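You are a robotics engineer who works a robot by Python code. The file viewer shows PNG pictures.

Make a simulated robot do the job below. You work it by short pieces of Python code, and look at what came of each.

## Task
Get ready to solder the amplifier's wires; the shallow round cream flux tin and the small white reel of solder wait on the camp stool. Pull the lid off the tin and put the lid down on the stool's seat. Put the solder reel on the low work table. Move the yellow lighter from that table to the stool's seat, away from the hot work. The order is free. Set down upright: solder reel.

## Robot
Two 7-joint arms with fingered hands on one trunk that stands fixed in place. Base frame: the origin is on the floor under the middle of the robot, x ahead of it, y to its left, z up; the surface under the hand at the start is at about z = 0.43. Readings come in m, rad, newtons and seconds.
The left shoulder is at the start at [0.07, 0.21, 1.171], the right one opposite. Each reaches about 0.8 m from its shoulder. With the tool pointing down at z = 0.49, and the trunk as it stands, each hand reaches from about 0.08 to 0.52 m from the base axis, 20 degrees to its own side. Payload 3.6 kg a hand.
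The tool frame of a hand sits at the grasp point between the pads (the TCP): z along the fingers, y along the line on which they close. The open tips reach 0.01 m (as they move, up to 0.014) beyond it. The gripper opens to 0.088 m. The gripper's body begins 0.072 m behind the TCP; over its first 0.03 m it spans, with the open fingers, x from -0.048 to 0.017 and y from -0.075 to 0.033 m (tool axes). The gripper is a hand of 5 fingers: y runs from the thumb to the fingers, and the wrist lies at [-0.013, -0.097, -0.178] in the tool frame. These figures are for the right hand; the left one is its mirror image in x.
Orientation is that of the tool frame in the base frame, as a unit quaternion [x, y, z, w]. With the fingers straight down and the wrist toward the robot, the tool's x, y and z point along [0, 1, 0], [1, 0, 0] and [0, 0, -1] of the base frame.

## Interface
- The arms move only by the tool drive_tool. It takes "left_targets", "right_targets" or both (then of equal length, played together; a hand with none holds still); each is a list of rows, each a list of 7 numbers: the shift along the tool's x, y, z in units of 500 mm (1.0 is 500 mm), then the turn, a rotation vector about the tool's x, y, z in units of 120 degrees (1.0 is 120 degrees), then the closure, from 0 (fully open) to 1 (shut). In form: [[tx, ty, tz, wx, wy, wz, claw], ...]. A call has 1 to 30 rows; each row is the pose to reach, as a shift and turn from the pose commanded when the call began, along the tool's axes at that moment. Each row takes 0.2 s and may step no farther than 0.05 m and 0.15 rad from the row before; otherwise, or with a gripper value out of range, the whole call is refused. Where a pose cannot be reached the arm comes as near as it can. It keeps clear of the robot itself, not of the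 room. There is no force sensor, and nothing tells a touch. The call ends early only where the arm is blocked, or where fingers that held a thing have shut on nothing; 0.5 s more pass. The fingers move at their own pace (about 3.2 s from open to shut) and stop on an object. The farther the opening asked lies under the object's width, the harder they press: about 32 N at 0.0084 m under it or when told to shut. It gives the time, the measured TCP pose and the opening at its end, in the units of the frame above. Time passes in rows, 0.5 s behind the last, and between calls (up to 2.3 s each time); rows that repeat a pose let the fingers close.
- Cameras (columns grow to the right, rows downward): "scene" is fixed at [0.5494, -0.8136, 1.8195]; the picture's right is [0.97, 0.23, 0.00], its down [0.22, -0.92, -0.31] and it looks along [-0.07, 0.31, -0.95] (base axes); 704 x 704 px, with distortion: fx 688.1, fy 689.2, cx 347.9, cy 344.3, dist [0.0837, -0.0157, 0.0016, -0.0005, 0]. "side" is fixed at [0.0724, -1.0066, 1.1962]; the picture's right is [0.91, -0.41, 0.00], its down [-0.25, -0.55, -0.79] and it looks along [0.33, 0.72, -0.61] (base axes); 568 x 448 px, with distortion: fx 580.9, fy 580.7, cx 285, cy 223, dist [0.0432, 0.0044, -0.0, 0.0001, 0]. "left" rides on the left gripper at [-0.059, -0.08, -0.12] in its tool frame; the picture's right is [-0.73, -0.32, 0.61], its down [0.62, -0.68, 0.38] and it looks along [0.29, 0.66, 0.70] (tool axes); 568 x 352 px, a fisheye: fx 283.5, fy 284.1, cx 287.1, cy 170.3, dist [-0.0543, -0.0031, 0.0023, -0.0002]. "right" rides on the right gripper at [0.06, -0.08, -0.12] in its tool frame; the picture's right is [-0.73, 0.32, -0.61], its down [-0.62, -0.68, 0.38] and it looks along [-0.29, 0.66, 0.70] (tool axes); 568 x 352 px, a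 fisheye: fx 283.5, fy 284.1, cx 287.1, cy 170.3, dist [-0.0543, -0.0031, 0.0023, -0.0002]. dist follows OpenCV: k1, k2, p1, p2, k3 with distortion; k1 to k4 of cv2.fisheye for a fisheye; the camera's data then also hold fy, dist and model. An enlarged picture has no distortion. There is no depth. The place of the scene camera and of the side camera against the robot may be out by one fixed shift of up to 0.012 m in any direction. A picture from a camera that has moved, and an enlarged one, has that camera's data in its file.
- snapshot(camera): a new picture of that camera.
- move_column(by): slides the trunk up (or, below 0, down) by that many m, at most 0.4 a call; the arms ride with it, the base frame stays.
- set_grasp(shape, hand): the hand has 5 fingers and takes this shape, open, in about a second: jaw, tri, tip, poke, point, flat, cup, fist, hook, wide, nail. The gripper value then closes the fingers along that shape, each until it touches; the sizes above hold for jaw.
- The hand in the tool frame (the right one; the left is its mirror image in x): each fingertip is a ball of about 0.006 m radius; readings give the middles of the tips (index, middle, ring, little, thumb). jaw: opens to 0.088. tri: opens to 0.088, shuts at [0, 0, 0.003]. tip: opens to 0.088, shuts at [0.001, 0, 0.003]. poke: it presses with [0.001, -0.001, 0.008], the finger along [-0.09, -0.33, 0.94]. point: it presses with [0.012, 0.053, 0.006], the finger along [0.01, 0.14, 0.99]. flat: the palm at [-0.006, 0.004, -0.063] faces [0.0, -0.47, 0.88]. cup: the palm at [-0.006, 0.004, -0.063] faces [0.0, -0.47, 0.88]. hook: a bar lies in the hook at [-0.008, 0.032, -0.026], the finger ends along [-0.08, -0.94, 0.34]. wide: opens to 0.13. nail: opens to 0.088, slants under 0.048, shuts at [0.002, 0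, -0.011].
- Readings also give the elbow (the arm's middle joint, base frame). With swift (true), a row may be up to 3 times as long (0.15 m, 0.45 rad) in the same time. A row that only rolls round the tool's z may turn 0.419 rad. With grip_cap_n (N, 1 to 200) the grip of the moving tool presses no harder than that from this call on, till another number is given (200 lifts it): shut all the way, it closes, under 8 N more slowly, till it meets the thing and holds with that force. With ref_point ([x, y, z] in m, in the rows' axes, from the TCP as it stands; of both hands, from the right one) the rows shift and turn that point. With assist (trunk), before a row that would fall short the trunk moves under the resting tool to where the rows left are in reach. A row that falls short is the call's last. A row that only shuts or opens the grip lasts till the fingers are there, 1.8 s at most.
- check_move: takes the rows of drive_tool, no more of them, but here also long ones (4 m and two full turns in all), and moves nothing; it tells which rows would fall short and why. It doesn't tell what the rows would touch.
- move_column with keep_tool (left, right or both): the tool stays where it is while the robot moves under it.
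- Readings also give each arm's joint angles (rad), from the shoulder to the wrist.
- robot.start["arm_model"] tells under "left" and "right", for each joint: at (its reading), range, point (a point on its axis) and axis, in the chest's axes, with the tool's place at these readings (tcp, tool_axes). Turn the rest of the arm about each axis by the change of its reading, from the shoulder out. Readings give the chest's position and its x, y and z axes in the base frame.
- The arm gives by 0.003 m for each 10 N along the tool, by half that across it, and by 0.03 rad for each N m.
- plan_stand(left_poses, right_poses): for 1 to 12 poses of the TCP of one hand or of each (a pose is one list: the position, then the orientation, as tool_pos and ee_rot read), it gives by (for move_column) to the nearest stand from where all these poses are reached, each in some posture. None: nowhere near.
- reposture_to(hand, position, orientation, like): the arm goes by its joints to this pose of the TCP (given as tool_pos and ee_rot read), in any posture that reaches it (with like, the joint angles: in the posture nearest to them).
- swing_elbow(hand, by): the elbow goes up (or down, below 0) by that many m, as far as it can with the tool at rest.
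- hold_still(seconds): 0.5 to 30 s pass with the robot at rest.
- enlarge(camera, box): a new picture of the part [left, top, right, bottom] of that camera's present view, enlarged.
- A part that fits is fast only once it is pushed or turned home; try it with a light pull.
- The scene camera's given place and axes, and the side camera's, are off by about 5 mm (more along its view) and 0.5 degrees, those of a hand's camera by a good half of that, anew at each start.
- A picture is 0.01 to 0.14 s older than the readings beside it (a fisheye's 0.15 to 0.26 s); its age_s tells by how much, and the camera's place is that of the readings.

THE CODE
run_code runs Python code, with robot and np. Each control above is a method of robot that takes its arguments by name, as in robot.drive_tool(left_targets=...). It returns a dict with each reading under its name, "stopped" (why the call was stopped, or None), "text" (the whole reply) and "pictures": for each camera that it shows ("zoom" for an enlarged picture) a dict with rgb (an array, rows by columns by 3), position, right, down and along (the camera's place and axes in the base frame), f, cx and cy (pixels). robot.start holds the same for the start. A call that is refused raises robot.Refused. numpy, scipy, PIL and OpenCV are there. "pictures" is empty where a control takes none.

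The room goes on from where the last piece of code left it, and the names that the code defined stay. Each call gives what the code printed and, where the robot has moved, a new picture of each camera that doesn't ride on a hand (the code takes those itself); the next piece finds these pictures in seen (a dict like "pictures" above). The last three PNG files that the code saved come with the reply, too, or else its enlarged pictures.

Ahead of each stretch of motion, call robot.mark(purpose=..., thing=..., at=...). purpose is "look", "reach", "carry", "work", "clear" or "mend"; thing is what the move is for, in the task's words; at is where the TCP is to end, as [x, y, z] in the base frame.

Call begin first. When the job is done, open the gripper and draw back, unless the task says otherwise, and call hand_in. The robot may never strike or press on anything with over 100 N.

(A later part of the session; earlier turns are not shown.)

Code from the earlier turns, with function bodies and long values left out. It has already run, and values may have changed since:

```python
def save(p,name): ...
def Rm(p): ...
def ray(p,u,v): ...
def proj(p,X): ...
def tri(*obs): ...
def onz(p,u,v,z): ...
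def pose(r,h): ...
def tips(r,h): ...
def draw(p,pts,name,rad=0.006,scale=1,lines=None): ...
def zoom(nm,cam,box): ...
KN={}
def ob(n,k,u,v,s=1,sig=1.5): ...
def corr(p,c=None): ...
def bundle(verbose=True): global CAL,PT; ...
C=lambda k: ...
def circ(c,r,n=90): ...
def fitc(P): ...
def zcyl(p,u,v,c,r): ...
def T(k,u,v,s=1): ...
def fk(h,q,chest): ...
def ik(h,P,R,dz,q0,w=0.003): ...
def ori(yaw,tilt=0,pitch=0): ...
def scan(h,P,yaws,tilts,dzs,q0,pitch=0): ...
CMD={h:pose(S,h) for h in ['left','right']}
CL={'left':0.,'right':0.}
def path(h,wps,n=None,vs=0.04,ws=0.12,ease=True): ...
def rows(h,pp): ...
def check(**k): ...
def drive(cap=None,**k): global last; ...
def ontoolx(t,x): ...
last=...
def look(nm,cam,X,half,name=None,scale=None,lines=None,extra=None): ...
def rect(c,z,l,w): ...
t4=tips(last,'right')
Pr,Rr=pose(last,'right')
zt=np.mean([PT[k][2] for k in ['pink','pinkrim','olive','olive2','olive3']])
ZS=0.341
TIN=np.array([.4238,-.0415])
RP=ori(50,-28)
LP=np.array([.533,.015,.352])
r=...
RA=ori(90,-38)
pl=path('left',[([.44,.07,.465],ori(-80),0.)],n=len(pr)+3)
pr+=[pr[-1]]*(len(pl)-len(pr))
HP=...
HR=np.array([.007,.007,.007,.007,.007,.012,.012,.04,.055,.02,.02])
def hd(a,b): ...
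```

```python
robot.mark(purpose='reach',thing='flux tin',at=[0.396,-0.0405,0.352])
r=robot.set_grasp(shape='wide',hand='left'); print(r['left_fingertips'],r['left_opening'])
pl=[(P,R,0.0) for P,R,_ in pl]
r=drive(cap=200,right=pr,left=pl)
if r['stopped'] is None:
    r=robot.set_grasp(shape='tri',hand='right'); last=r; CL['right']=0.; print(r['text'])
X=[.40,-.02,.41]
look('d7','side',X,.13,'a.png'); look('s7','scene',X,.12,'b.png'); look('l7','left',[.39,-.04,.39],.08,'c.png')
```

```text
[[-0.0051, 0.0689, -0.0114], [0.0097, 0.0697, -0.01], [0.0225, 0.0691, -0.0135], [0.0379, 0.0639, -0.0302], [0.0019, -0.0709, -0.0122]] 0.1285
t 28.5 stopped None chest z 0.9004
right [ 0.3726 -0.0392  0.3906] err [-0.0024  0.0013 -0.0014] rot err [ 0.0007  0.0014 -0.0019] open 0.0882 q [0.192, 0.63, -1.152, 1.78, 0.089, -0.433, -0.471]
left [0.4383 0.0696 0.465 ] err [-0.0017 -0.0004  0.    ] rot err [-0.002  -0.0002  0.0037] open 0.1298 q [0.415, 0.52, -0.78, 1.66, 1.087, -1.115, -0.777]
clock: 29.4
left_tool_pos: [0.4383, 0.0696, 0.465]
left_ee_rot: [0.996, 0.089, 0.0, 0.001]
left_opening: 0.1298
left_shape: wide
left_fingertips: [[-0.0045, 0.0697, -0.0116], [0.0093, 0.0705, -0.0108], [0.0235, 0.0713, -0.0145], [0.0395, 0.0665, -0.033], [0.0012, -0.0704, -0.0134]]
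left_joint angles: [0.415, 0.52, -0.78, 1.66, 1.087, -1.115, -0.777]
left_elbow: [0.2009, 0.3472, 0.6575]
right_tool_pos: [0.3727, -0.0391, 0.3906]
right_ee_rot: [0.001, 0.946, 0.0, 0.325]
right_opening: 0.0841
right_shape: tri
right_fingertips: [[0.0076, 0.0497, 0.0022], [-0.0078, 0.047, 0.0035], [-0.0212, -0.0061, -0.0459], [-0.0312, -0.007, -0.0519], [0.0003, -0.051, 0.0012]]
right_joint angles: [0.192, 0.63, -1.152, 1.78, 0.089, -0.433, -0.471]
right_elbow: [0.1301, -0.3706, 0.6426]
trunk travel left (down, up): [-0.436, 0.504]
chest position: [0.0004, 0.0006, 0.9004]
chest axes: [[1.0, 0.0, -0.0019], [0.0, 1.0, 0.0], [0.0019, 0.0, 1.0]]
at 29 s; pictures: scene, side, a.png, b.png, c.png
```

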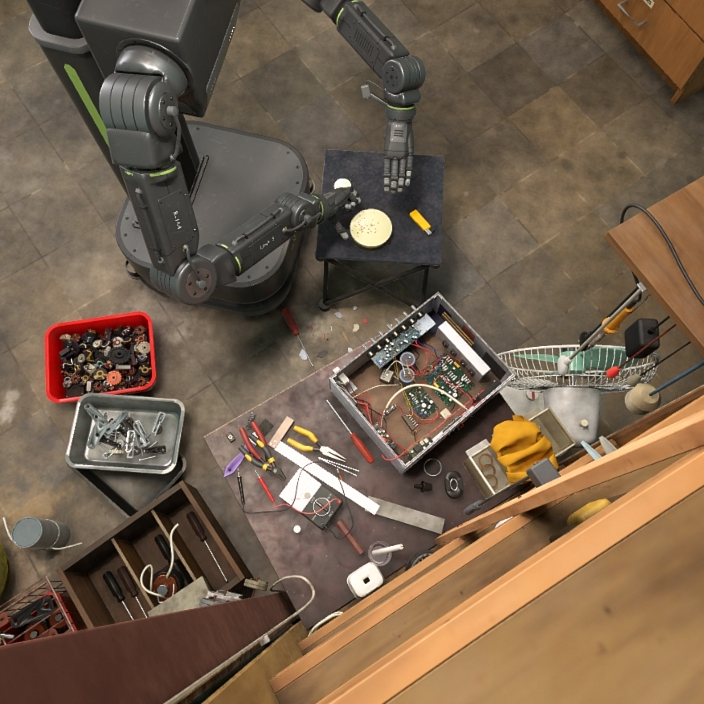

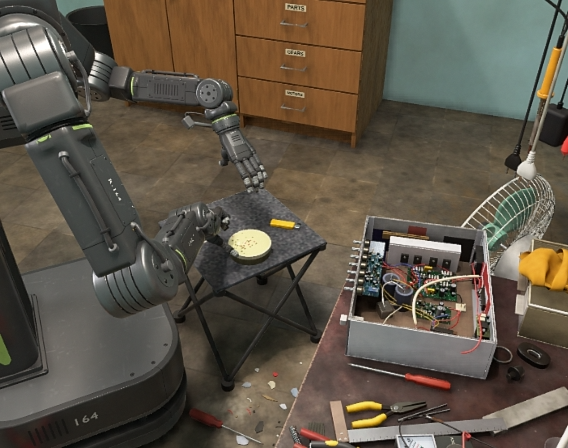

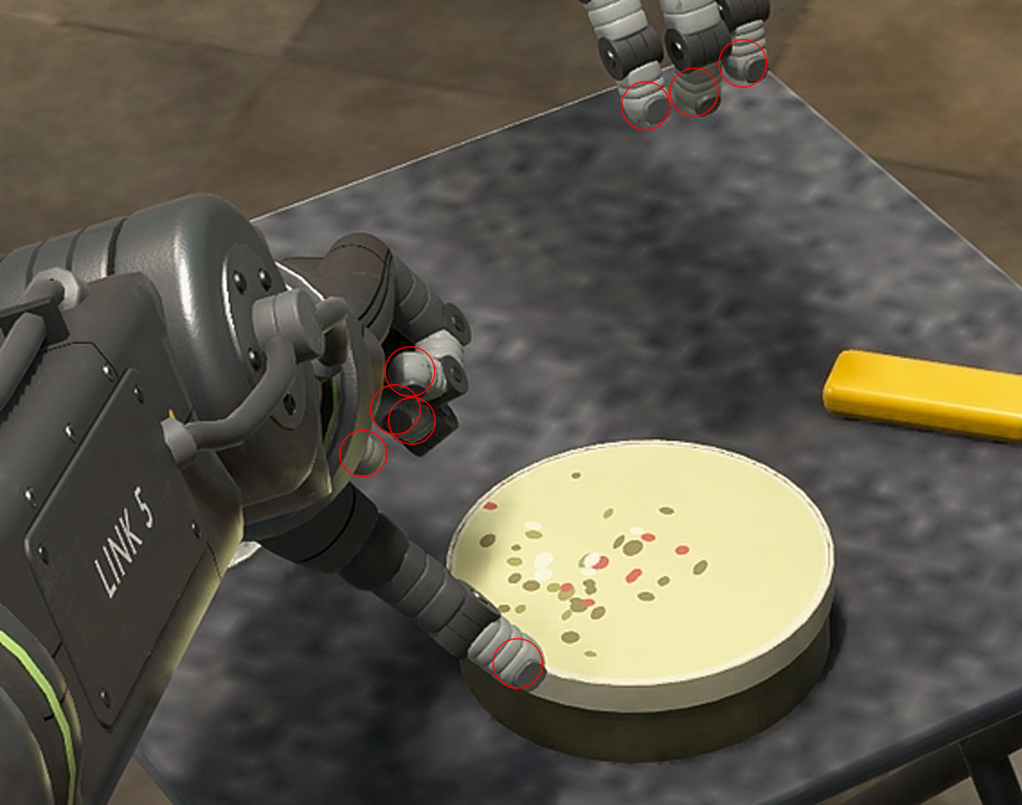

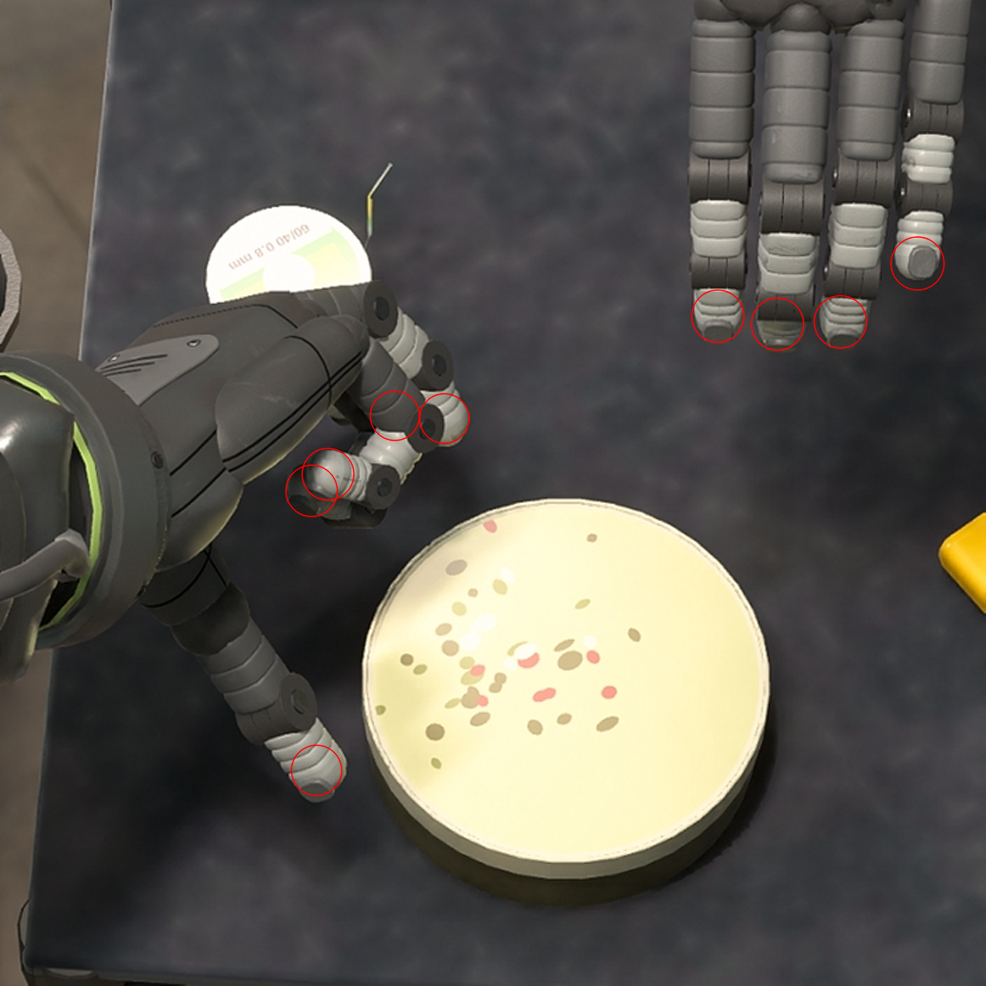

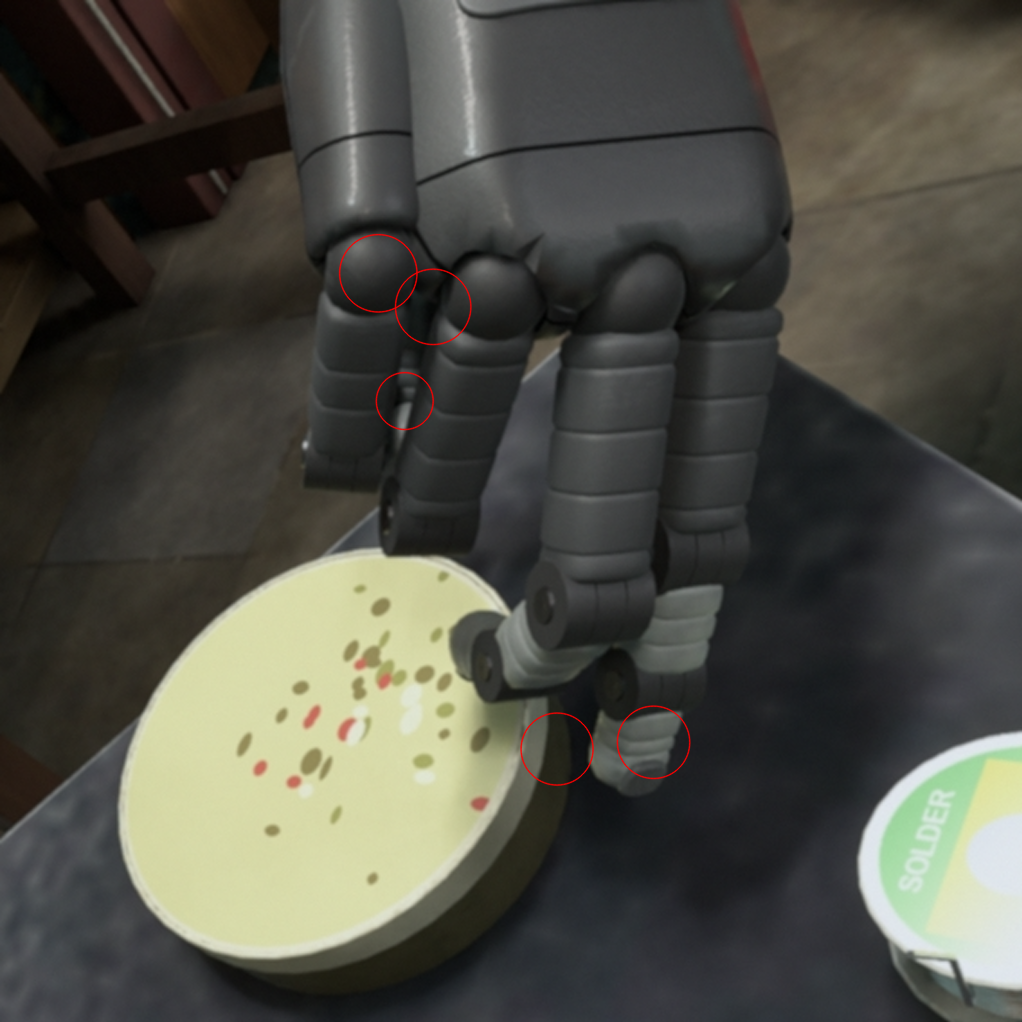

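```python
t7=tips(last,'right'); l7=tips(last,'left')
KN['Rt7']=t7[4]; ob('Rt7','d7',519,663,1.8,2); ob('Rt7','s7',317,773,1.4,2)
KN['Li7']=l7[0]; ob('Li7','d7',646,103,1.8,2); ob('Li7','s7',717,315,1.4,2)
KN['Lr7']=l7[2]; ob('Lr7','d7',747,61,1.8,2); ob('Lr7','s7',845,321,1.4,2)
for n,uv in [('pinkrim',(481,804)),('pink',(260,768)),('olive',(373,878)),('olive3',(272,831)),('olive2',(381,607))]: ob(n,'l7',*uv,1.8,2)
bundle(False); zt=np.mean([PT[k][2] for k in ['pink','pinkrim','olive','olive2','olive3']]); print(zt)
print(fitc([onz(C('s_tin'),u,v,zt) for u,v in [(111,320),(571,325),(341,119),(341,531)]]))
Pr,Rr=pose(last,'right')
for n,a,b in [('th tip',(317,773),(519,663)),('th IP',(277,713),(465,622)),('th MCP',(208,615),(372,552))]:
    X,e=tri(T('s7',*a,1.4),T('d7',*b,1.8)); print(n,Rr.inv().apply(X-Pr),e)
def dcyl(X,c,r,z0,z1):
    dr=np.linalg.norm(X[:,:2]-c,axis=1)-r; dz=np.maximum(z0-X[:,2],X[:,2]-z1)
    return np.where((dr>0)&(dz>0),np.hypot(dr,dz),np.maximum(dr,dz))
FA={'thumb':([[0,-.0505,.001],[0,-.0454,-.016],[.005,-.037,-.045]],.0066,1),
    'index':([[.0076,.0497,.0022],[.008,.0445,-.0103],[.008,.037,-.03]],.006,-1),
    'middle':([[-.0078,.0497,.0035],[-.0078,.055,-.0116],[-.007,.0534,-.0345]],.006,-1)}
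def chain(L): L=np.array(L); return np.vstack([np.linspace(a,b,15) for a,b in zip(L,L[1:])])
def holdpose(tilt,pitch,d,dy,hi=.0066):
    R=ori(90,tilt,pitch); z=ZS+hi-R.apply(FA['index'][0][0])[2]
    return np.array([TIN[0]-d,TIN[1]+dy,z]),R
def evalhold(P,R):
    out=[]
    for n,(L,rad,sg) in FA.items():
        c=chain(L); res=[]
        for rr,z0,z1 in [(.048,ZS,ZS+.0185),(.0496,ZS+.0185,ZS+.0275)]:
            for k in np.arange(-.004,.03,.0002):
                X=P+R.apply(c+np.outer(1+c[:,2]/.07,[0,sg*k,0]))
                if dcyl(X,TIN,rr,z0,z1).min()<rad: break
            res.append(round(k*1000,1))
            if rr==.048: ang=np.degrees(np.arctan2(TIN[0]-X[0,0],abs(X[0,1]-TIN[1])))
        out.append(f"{n}: h {1000*((P+R.apply(c[0]))[2]-ZS):.1f} body {res[0]} lid {res[1]} ang {ang:.0f}")
    return ' | '.join(out)
for tilt in [-38,-43,-48,-55]:
    for d in [.028,.031]:
        print(tilt,d,evalhold(*holdpose(tilt,-2.8,d,.002)))
```

```text
rms 0.669003661084202
big ('Rl', 's_rh') [-0.4726  1.9281]
big ('Lr', 'l_f') [0.1374 1.9165]
big ('Rt', 'r_f') [ 0.7093 -2.2847]
big ('Rt4', 's4') [ 1.0308 -1.9134]
0.36980013475019635
(array([ 0.4238, -0.0424,  0.0494]), np.float64(6.133660880528607e-05))
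th tip [-0.0007 -0.0524  0.0007] [0.0002, 0.0002]
th IP [ 0.0007 -0.0456 -0.0155] [0.0003, 0.0003]
th MCP [ 0.0029 -0.0354 -0.0435] [0.0005, 0.0005]
-38 0.028 thumb: h 8.4 body 0.4 lid 0.2 ang 28 | index: h 6.6 body 9.4 lid 12.0 ang 39 | middle: h 15.1 body 2.2 lid 1.6 ang 23
-38 0.031 thumb: h 8.4 body 2.2 lid 3.0 ang 32 | index: h 6.6 body 12.0 lid 16.6 ang 43 | middle: h 15.1 body 3.4 lid 3.0 ang 27
-43 0.028 thumb: h 9.1 body 0.2 lid 0.6 ang 28 | index: h 6.6 body 9.2 lid 13.2 ang 38 | middle: h 16.2 body 2.2 lid 1.2 ang 23
-43 0.031 thumb: h 9.1 body 2.0 lid 3.2 ang 32 | index: h 6.6 body 11.6 lid 18.2 ang 42 | middle: h 16.2 body 3.6 lid 2.4 ang 27
-48 0.028 thumb: h 9.8 body 0.2 lid 1.0 ang 28 | index: h 6.6 body 8.8 lid 14.6 ang 38 | middle: h 17.2 body 2.4 lid 1.0 ang 24
-48 0.031 thumb: h 9.8 body 1.8 lid 3.6 ang 31 | index: h 6.6 body 11.2 lid 19.8 ang 42 | middle: h 17.2 body 3.8 lid 2.2 ang 27
-55 0.028 thumb: h 10.7 body 0.0 lid 1.2 ang 27 | index: h 6.6 body 8.2 lid 17.4 ang 37 | middle: h 18.5 body 2.8 lid 1.0 ang 25
-55 0.031 thumb: h 10.7 body 1.8 lid 3.8 ang 31 | index: h 6.6 body 10.6 lid 23.4 ang 41 | middle: h 18.5 body 4.2 lid 2.4 ang 28
at 29 s; pictures: none, as the robot has not moved
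```

```python
ZS=0.3415; TIN=np.array([.4238,-.042])
PA,RA=holdpose(-44,-3,.028,.001,hi=.007); print(PA,evalhold(PA,RA))
RB=ori(-90,-3); print(RB.as_matrix().T); PB=np.array([TIN[0]-.001,TIN[1],.366])
eR=np.array([-.0018,.001,-.0015]); eL=np.array([-.0017,0,0])
pr=path('right',[(PA-eR+[-.014,0,.012],RA,0.),(PA-eR+[-.003,0,.001],RA,0.)],n=8)
pl=path('left',[(PB-eL+[.004,.008,.05],ori(-88,-3),.07),(PB-eL+[0,0,.018],RB,.11)],n=11); pr+=[pr[-1]]*(len(pl)-len(pr))
print([float(hd(a,b)[0]) for a,b in zip(pr,pl)],hd((PA,RA),(PB,RB)))
c=check(right=pr+[(PA-eR,RA,0.)],left=pl+[(PB-eL,RB,.11)])
```

```text
[ 0.3958 -0.041   0.3535] thumb: h 9.4 body 1.2 lid 1.8 ang 28 | index: h 7.0 body 8.2 lid 12.0 ang 38 | middle: h 16.8 body 1.4 lid 0.0 ang 24
[[ 0.9986  0.     -0.0523]
 [ 0.     -1.      0.    ]
 [-0.0523 -0.     -0.9986]]
[0.054, 0.055, 0.059, 0.057, 0.049, 0.038, 0.027, 0.017, 0.007, 0.004, 0.006] (np.float64(0.015), (np.int64(0), np.int64(1)))
every row is in reach
left fingertips at the last pose, as now bent (base frame): [[0.419, -0.112, 0.379], [0.433, -0.113, 0.378], [0.447, -0.113, 0.38], [0.464, -0.108, 0.397], [0.425, 0.029, 0.38]]
right fingertips at the last pose, as now bent (base frame): [[0.391, 0.008, 0.349], [0.403, 0.004, 0.359], [0.38, -0.05, 0.401], [0.383, -0.051, 0.412], [0.399, -0.093, 0.351]]
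at 29 s; pictures: scene, side
```

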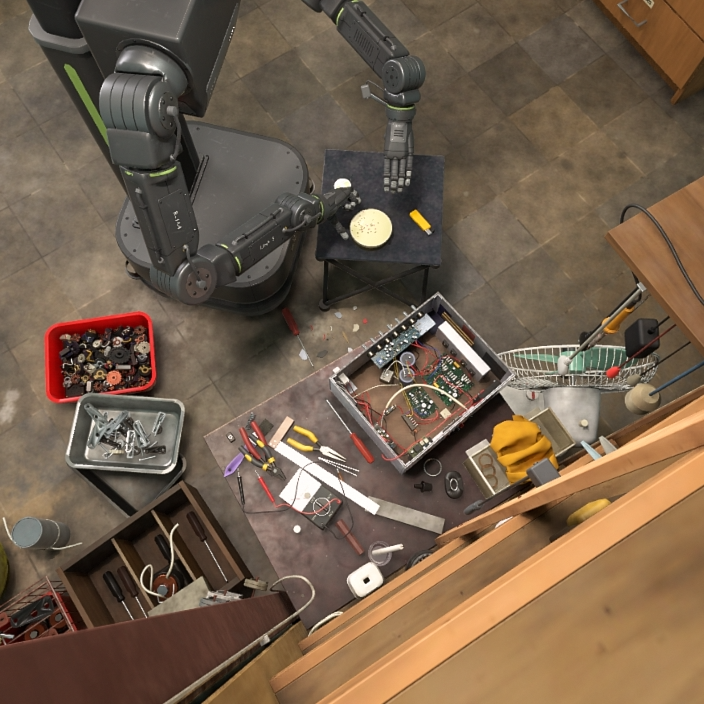

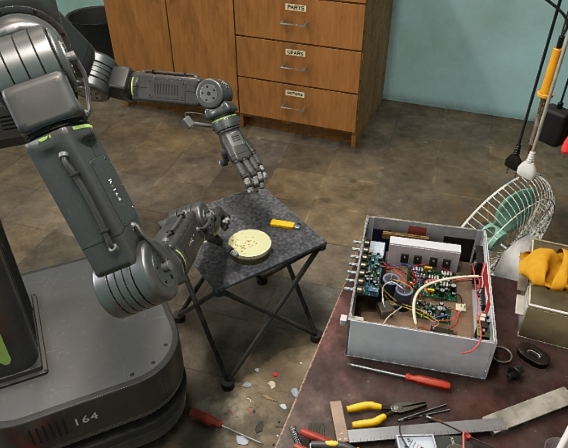

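```python
robot.mark(purpose='reach',thing='flux tin and its lid',at=PA.tolist())
r=drive(right=pr,left=pl)
def state():
    for h in ['right','left']:
        t=tips(last,h); print(h,'tips tool',last[h+'_fingertips'])
        print('  radial',(np.linalg.norm(t[:,:2]-TIN,axis=1)*1000).round(1),'h',((t[:,2]-ZS)*1000).round(1),'dx',((t[:,0]-TIN[0])*1000).round(1))
state()
def tinl(): return [circ([*TIN,ZS+.0275],.0496),circ([*TIN,ZS],.048)]
X=[TIN[0]-.005,TIN[1],.365]
look('d8','side',X,.085,'a.png'); look('r8','right',X,.08,'b.png'); look('l8','left',X,.075,'c.png')
```

```text
t 32.8 stopped None chest z 0.9004
right [ 0.3943 -0.0414  0.3554] err [-0.0003  0.0006 -0.0006] rot err [-0.0062 -0.0009 -0.0021] open 0.086 q [0.166, 0.557, -1.114, 1.552, -0.019, -0.183, -0.497]
left [ 0.4226 -0.0431  0.3857] err [-0.0019 -0.0011  0.0017] rot err [0.004  0.0016 0.0019] open 0.1157 q [0.492, 0.171, -0.942, 1.197, 1.066, -1.026, -0.998]
right tips tool [[0.0076, 0.0497, 0.0022], [-0.008, 0.0506, 0.0028], [-0.0212, -0.0061, -0.0459], [-0.0312, -0.007, -0.0519], [0.0003, -0.051, 0.0012]]
  radial [61.4 56.4 46.6 43.8 57.1] h [ 8.6 19.  61.4 72.6 11.2] dx [-35.1 -23.5 -45.9 -42.9 -27.1]
left tips tool [[-0.0057, 0.0628, -0.0055], [0.009, 0.0631, -0.0043], [0.0225, 0.0644, -0.0091], [0.0357, 0.0589, -0.0248], [0.0, -0.0639, -0.0061]]
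  radial [64.3 64.7 69.  69.9 62.8] h [49.7 47.8 51.8 66.8 50.5] dx [-6.5  8.1 21.9 35.9 -1. ]
at 33 s; pictures: scene, side, a.png, b.png, c.png
```

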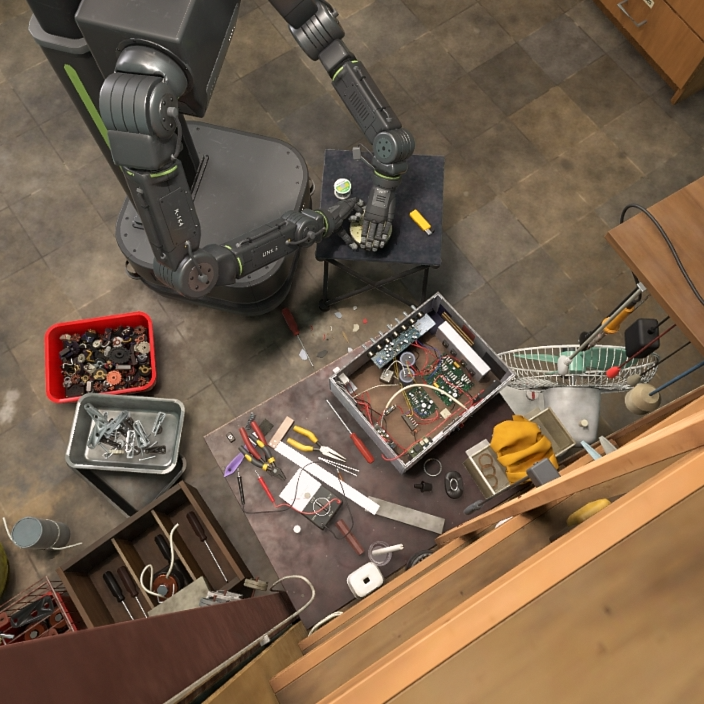

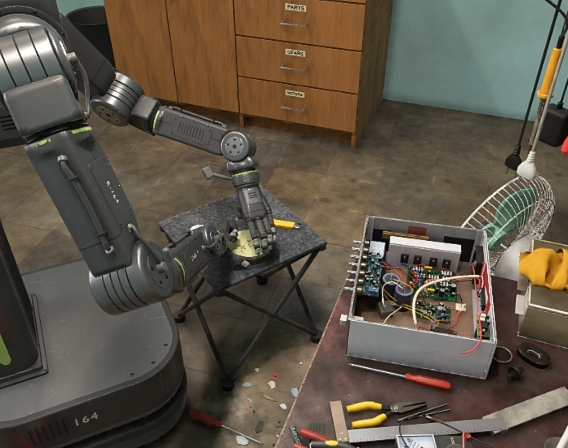

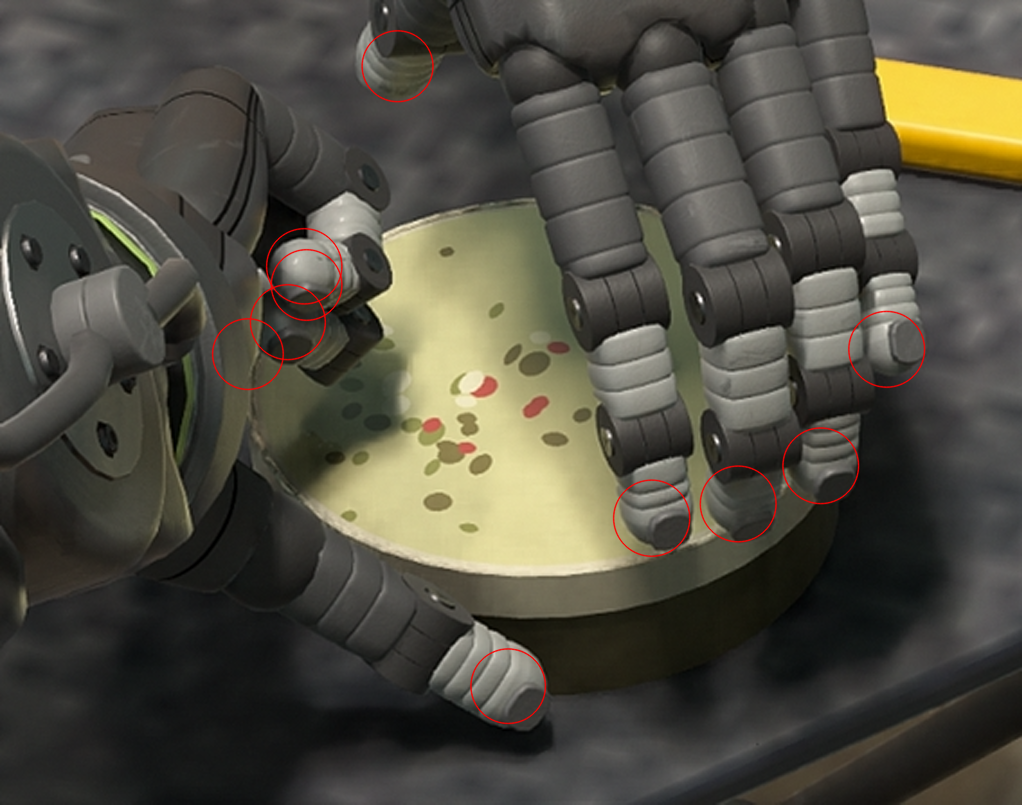

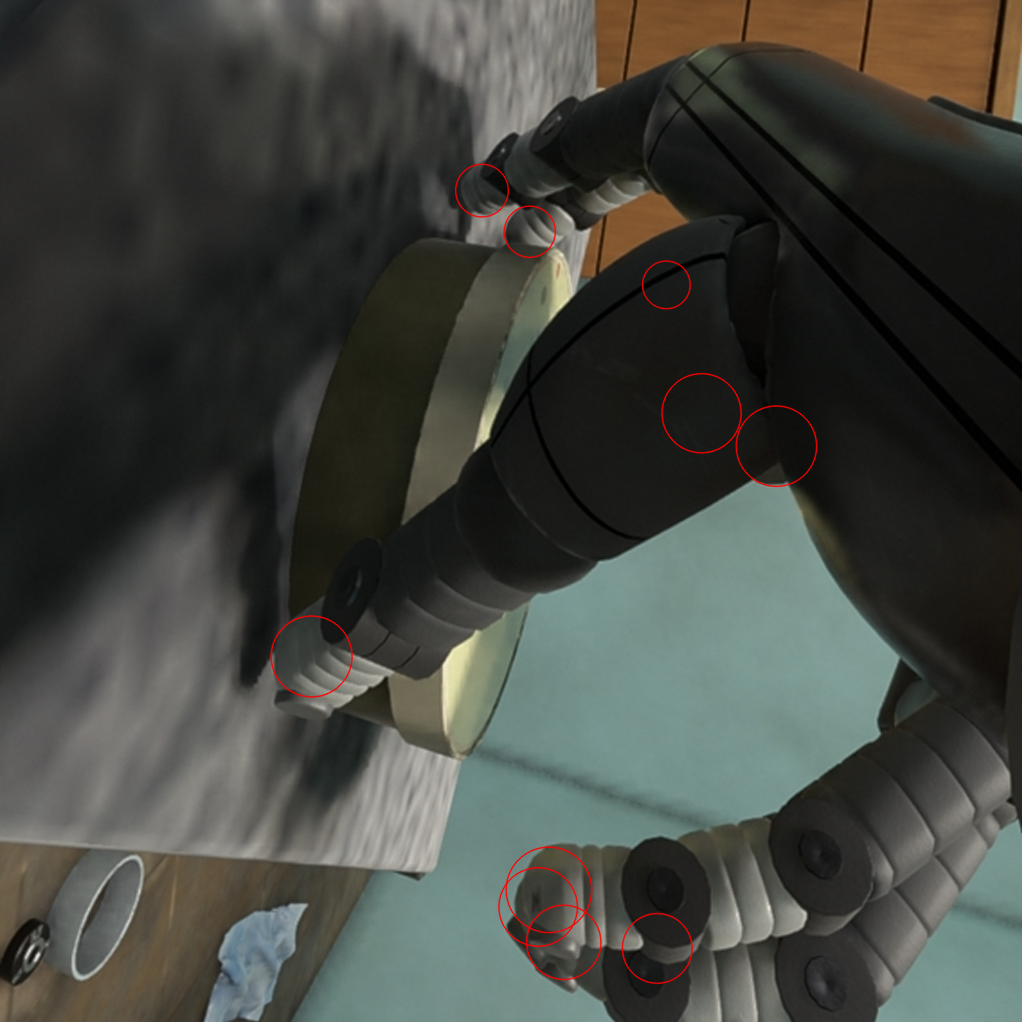

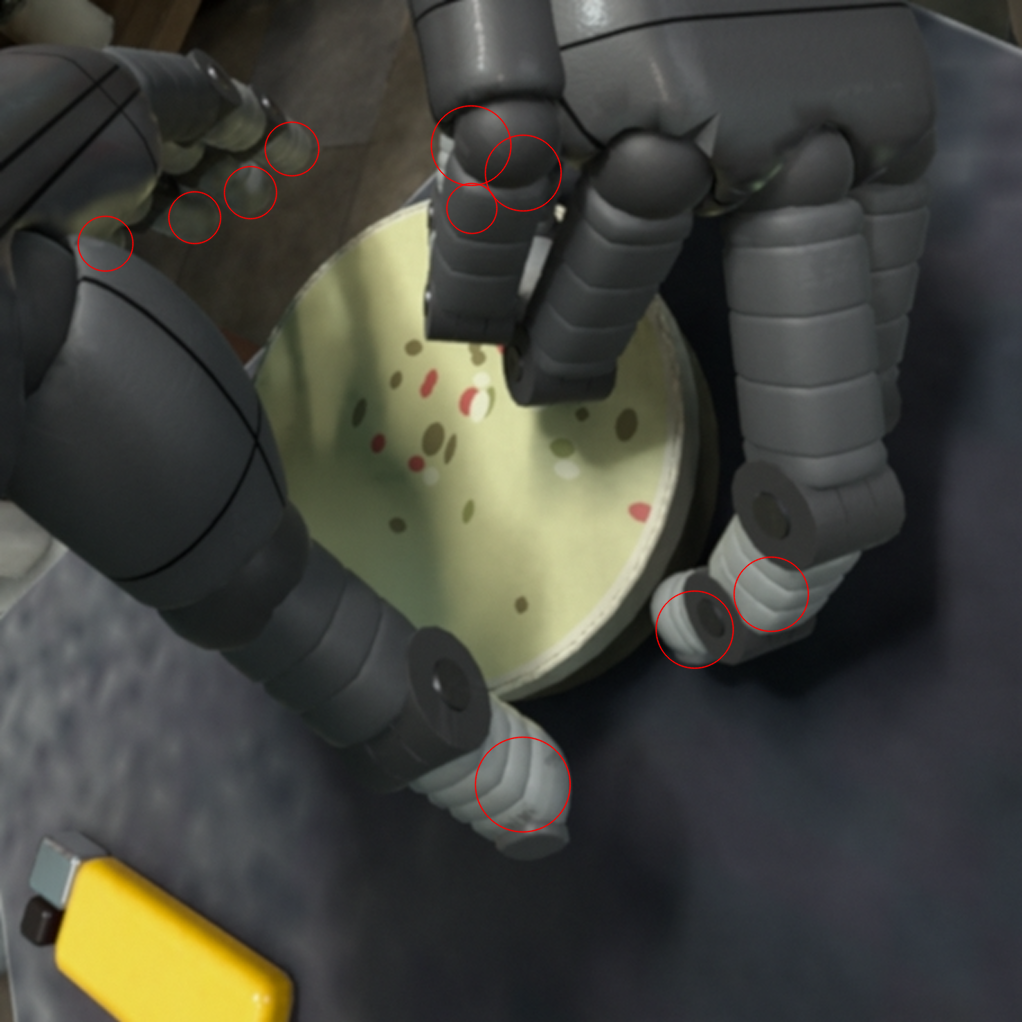

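```python
def tinl(): return [circ([*TIN,ZS+.0275],.0496),circ([*TIN,ZS+.0185],.0496),circ([*TIN,ZS],.048)]
allt=np.vstack([tips(last,'left'),tips(last,'right')])
draw(C('r8'),allt,'a.png',scale=1.8,lines=tinl()); draw(C('d8'),allt,'b.png',scale=1.8,lines=tinl())
look('r8b','right',tips(last,'right')[0],.03,'c.png')
print(tri(T('r8',558,269,1.8),T('l8',640,512,1.8)),PT['pinkrim']); print(tri(T('d8',446,252,1.8),T('l8',521,605,1.8)),PT['olive'])
```

```text
(array([ 0.3958, -0.0063,  0.371 ]), [0.0003, 0.0003]) [ 0.3966 -0.0061  0.3698]
(array([ 0.421 , -0.0041,  0.3704]), [0.0, 0.0]) [ 0.4215 -0.0035  0.37  ]
at 33 s; pictures: a.png, b.png, c.png
```

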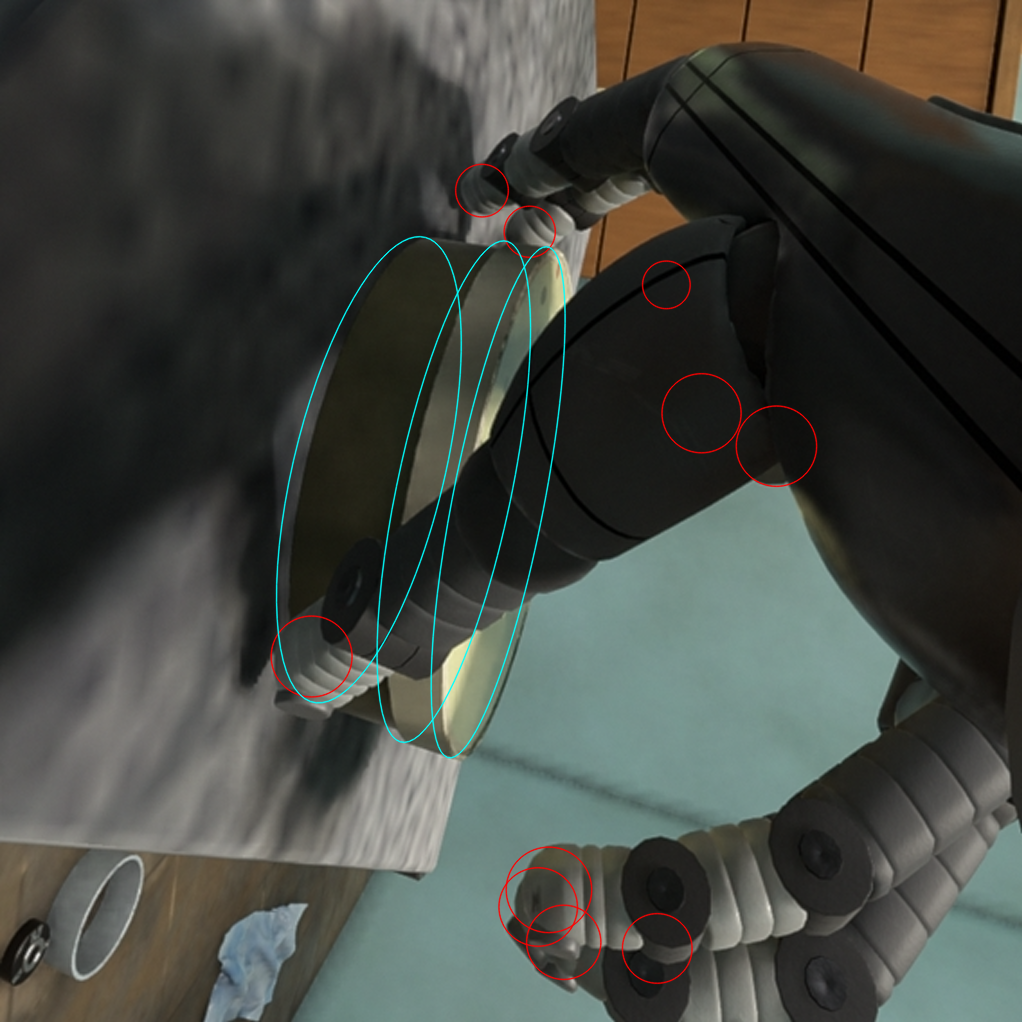

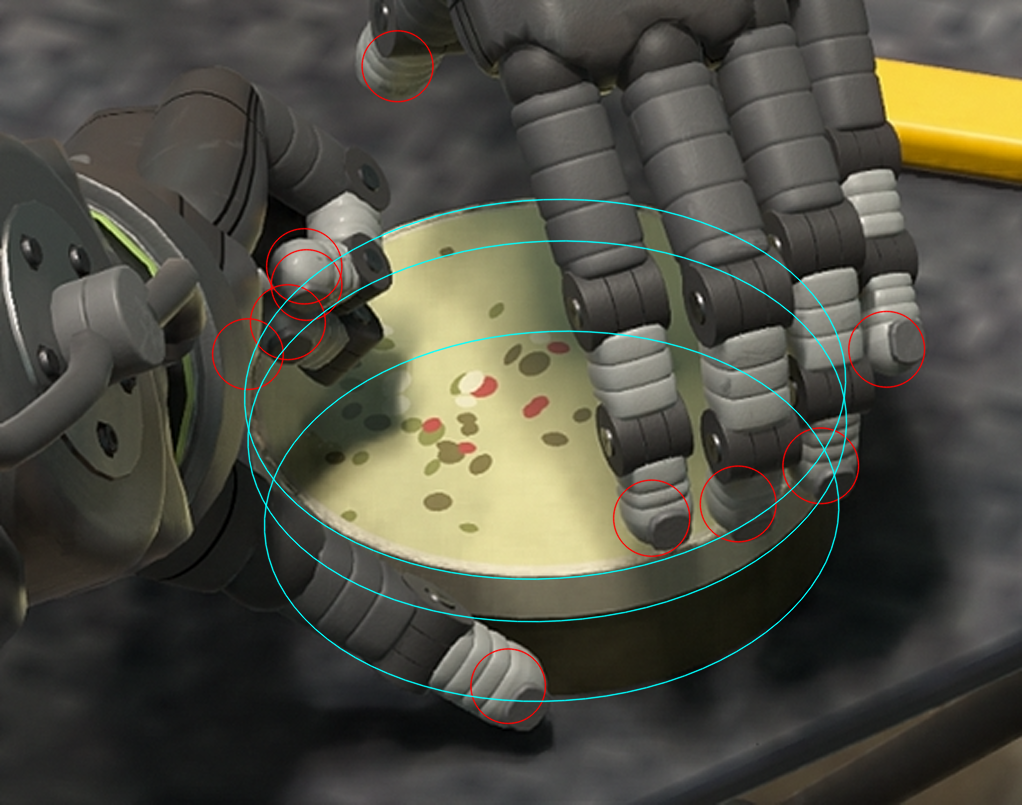

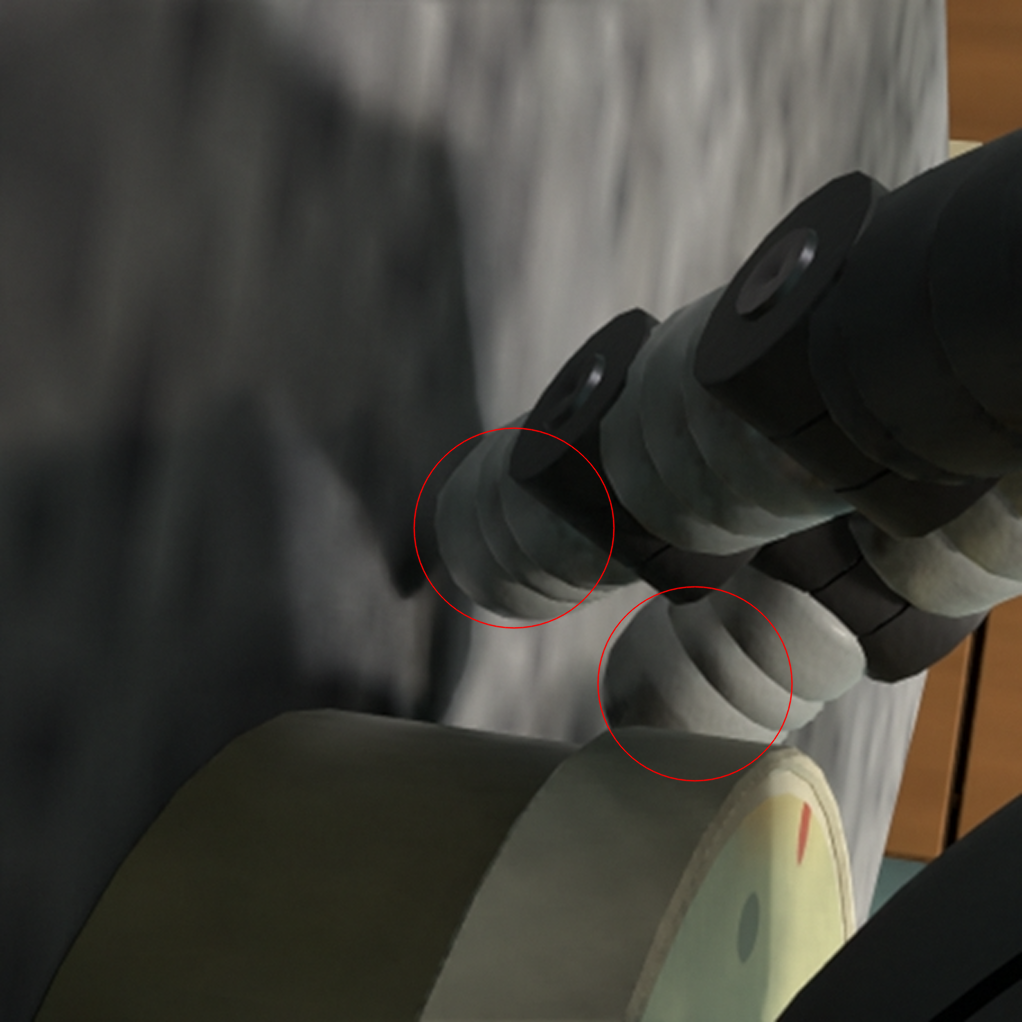

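```python
ZS=0.3428; TIN=np.array([.4238,-.0425])
RA=ori(90,-44,-3.5); PAc=CMD['right'][0]+[.0008,0,-.0014]
PBc=np.array([CMD['left'][0][0]+.0005,CMD['left'][0][1],.3648])
robot.mark(purpose='reach',thing='lid of the flux tin',at=[.423,-.043,.366])
r=drive(right=path('right',[(PAc,RA,0.)],n=5),left=path('left',[(PBc,RB,.15)],n=5)); state()
look('d9','side',X,.085,'a.png'); look('r9','right',X,.08,'b.png',lines=tinl()[:1]); look('l9','left',X,.075,'c.png')
```

```text
t 34.3 stopped None chest z 0.9004
right [ 0.3945 -0.042   0.3531] err [-0.0009  0.     -0.0015] rot err [-0.0029  0.0028  0.0001] open 0.086 q [0.18, 0.56, -1.129, 1.541, -0.005, -0.162, -0.494]
left [ 0.424  -0.0422  0.3668] err [-0.001  -0.0002  0.002 ] rot err [0.0021 0.0016 0.0019] open 0.1102 q [0.489, 0.141, -0.941, 1.108, 1.084, -0.988, -1.063]
right tips tool [[0.0076, 0.0497, 0.0022], [-0.008, 0.0506, 0.0028], [-0.0212, -0.0061, -0.0459], [-0.0312, -0.007, -0.0519], [0.0003, -0.051, 0.0012]]
  radial [61.4 56.4 46.2 43.4 56.9] h [ 5.5 15.9 57.8 69.   7.1] dx [-35.4 -23.7 -45.5 -42.4 -26.5]
left tips tool [[-0.0051, 0.0614, -0.0053], [0.0095, 0.0617, -0.0034], [0.023, 0.0625, -0.0069], [0.0355, 0.0567, -0.0225], [0.0, -0.061, -0.0048]]
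  radial [61.3 62.2 66.5 67.4 61.3] h [29.4 26.8 29.5 44.4 28.9] dx [-4.5 10.  23.7 37.   0.3]
at 34 s; pictures: scene, side, a.png, b.png, c.png
```

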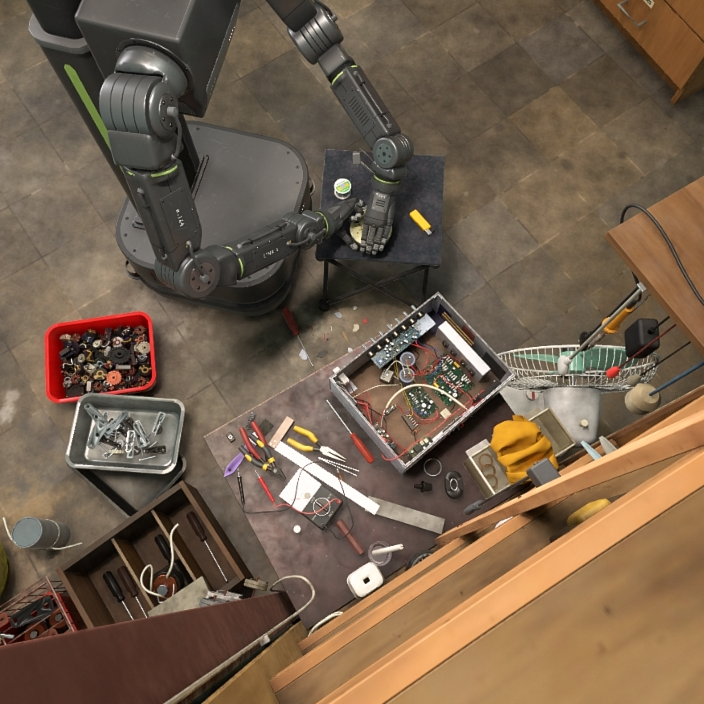

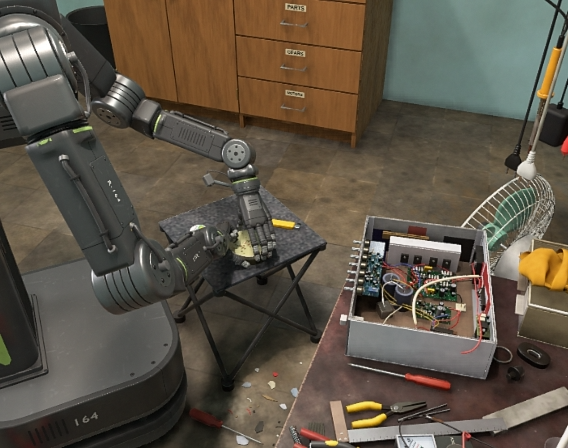

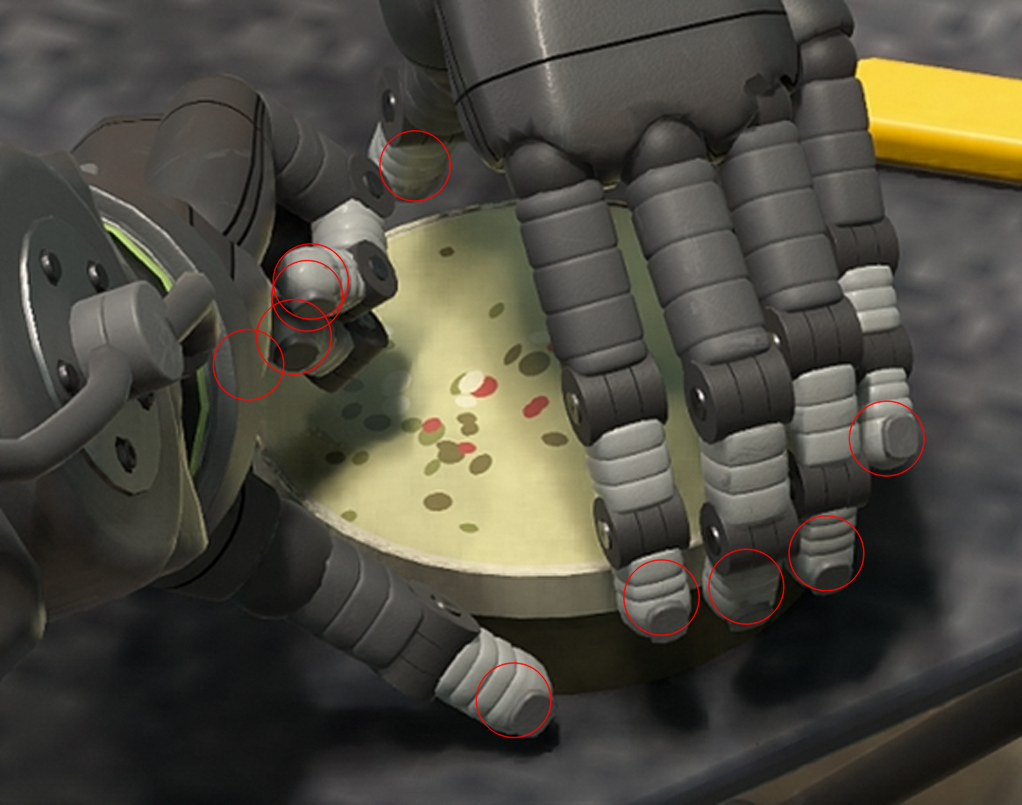

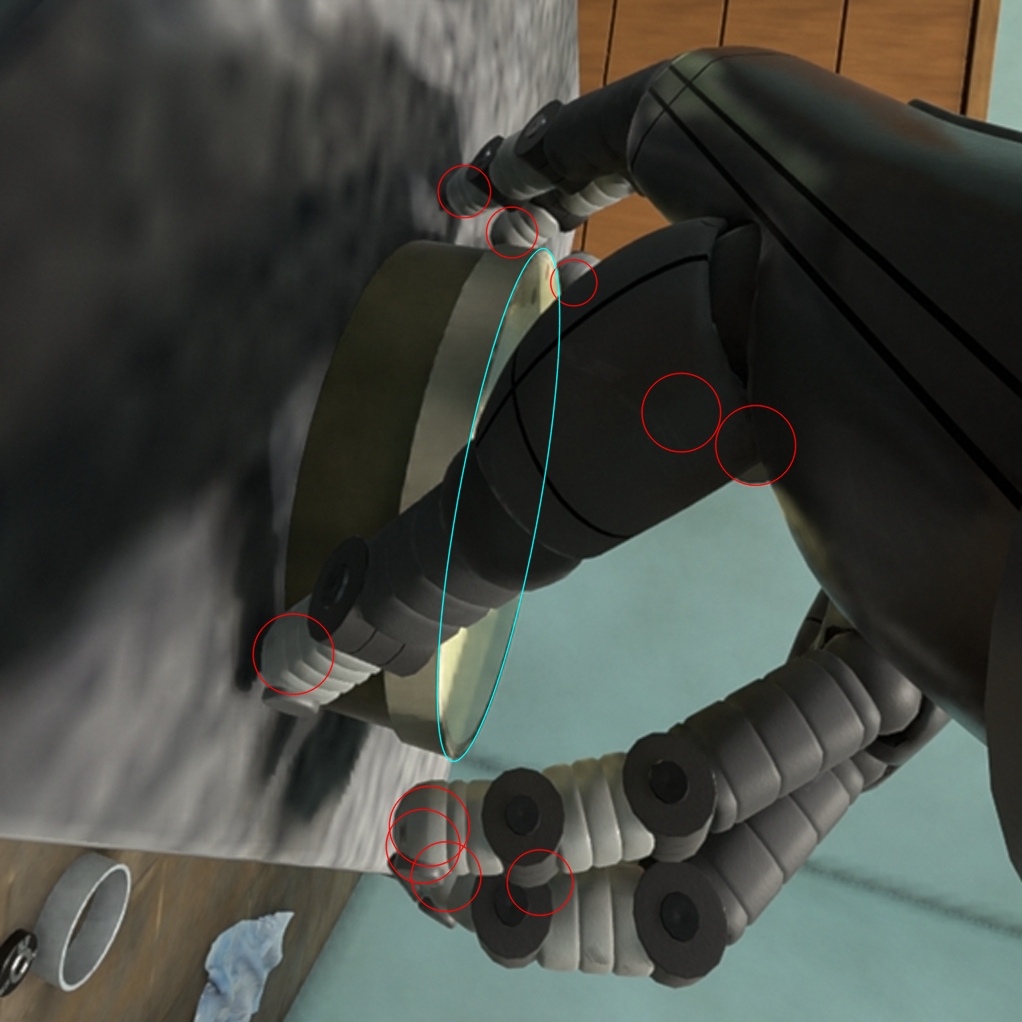

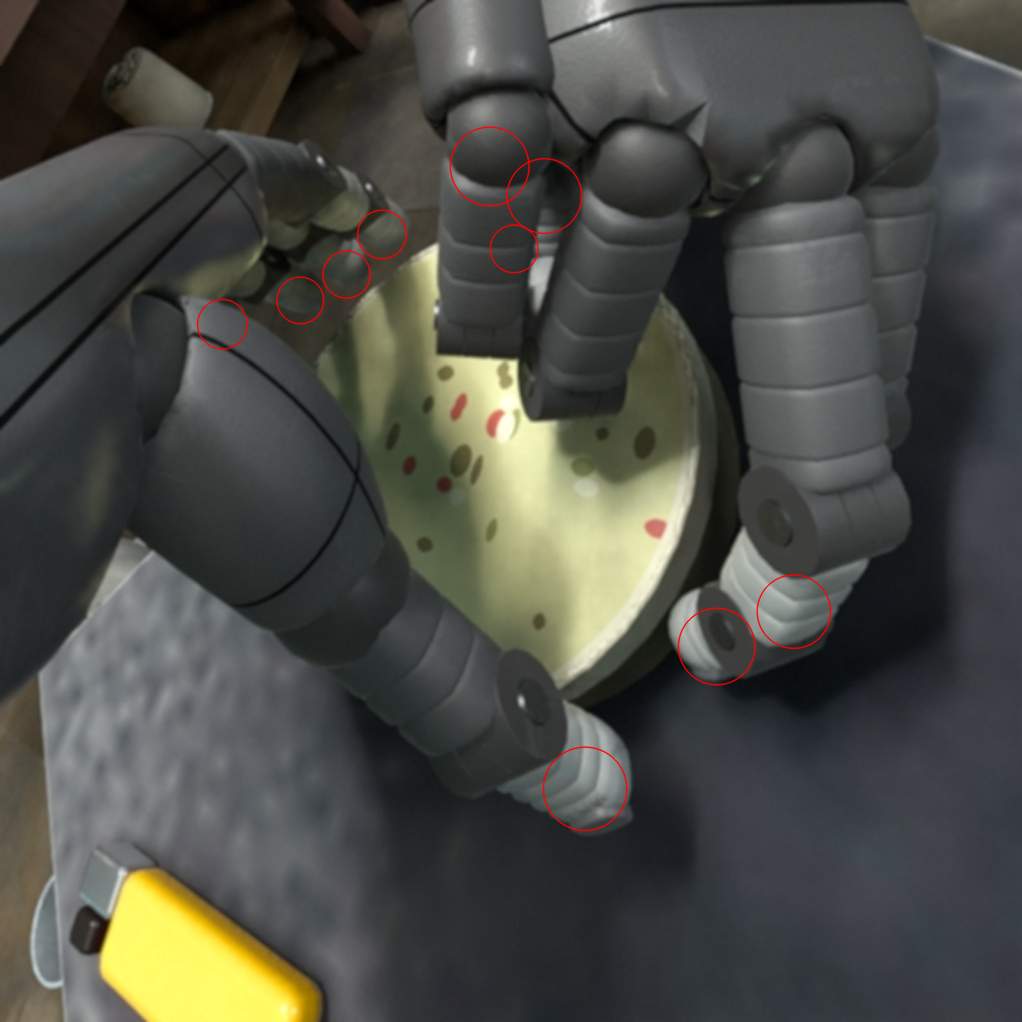

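```python
robot.mark(purpose='work',thing='lid of the flux tin',at=[.423,-.043,.38])
r=drive(left=[(PBc,RB,.38)]); state()
if r['stopped'] is None and .09<r['left_opening']<.104:
    r=drive(right=[(PAc,RA,.32)]); state()
look('d10','side',X,.085,'a.png'); look('r10','right',X,.08,'b.png',lines=tinl()[:1]); look('l10','left',X,.075,'c.png')
```

```text
t 35.7 stopped None chest z 0.9007
left [ 0.425  -0.0442  0.3708] err [ 0.     -0.0022  0.006 ] rot err [0.004  0.0016 0.0019] open 0.0877 q [0.492, 0.143, -0.941, 1.117, 1.08, -0.995, -1.052]
right tips tool [[0.0076, 0.0497, 0.0022], [-0.008, 0.0506, 0.0028], [-0.0212, -0.0061, -0.0459], [-0.0312, -0.007, -0.0519], [0.0003, -0.051, 0.0012]]
  radial [61.5 56.5 46.4 43.6 57. ] h [ 5.7 16.1 58.  69.2  7.3] dx [-35.6 -23.9 -45.7 -42.6 -26.7]
left tips tool [[-0.0058, 0.05, 0.0028], [0.01, 0.05, 0.0031], [0.0224, 0.0461, 0.0009], [0.0367, 0.0439, -0.0152], [-0.0023, -0.0529, -0.0009]]
  radial [51.9 52.8 53.3 59.8 51.2] h [25.3 24.2 25.7 41.  29.2] dx [-4.6 11.1 23.6 38.7 -1.1]
at 36 s; pictures: scene, side, a.png, b.png, c.png
```

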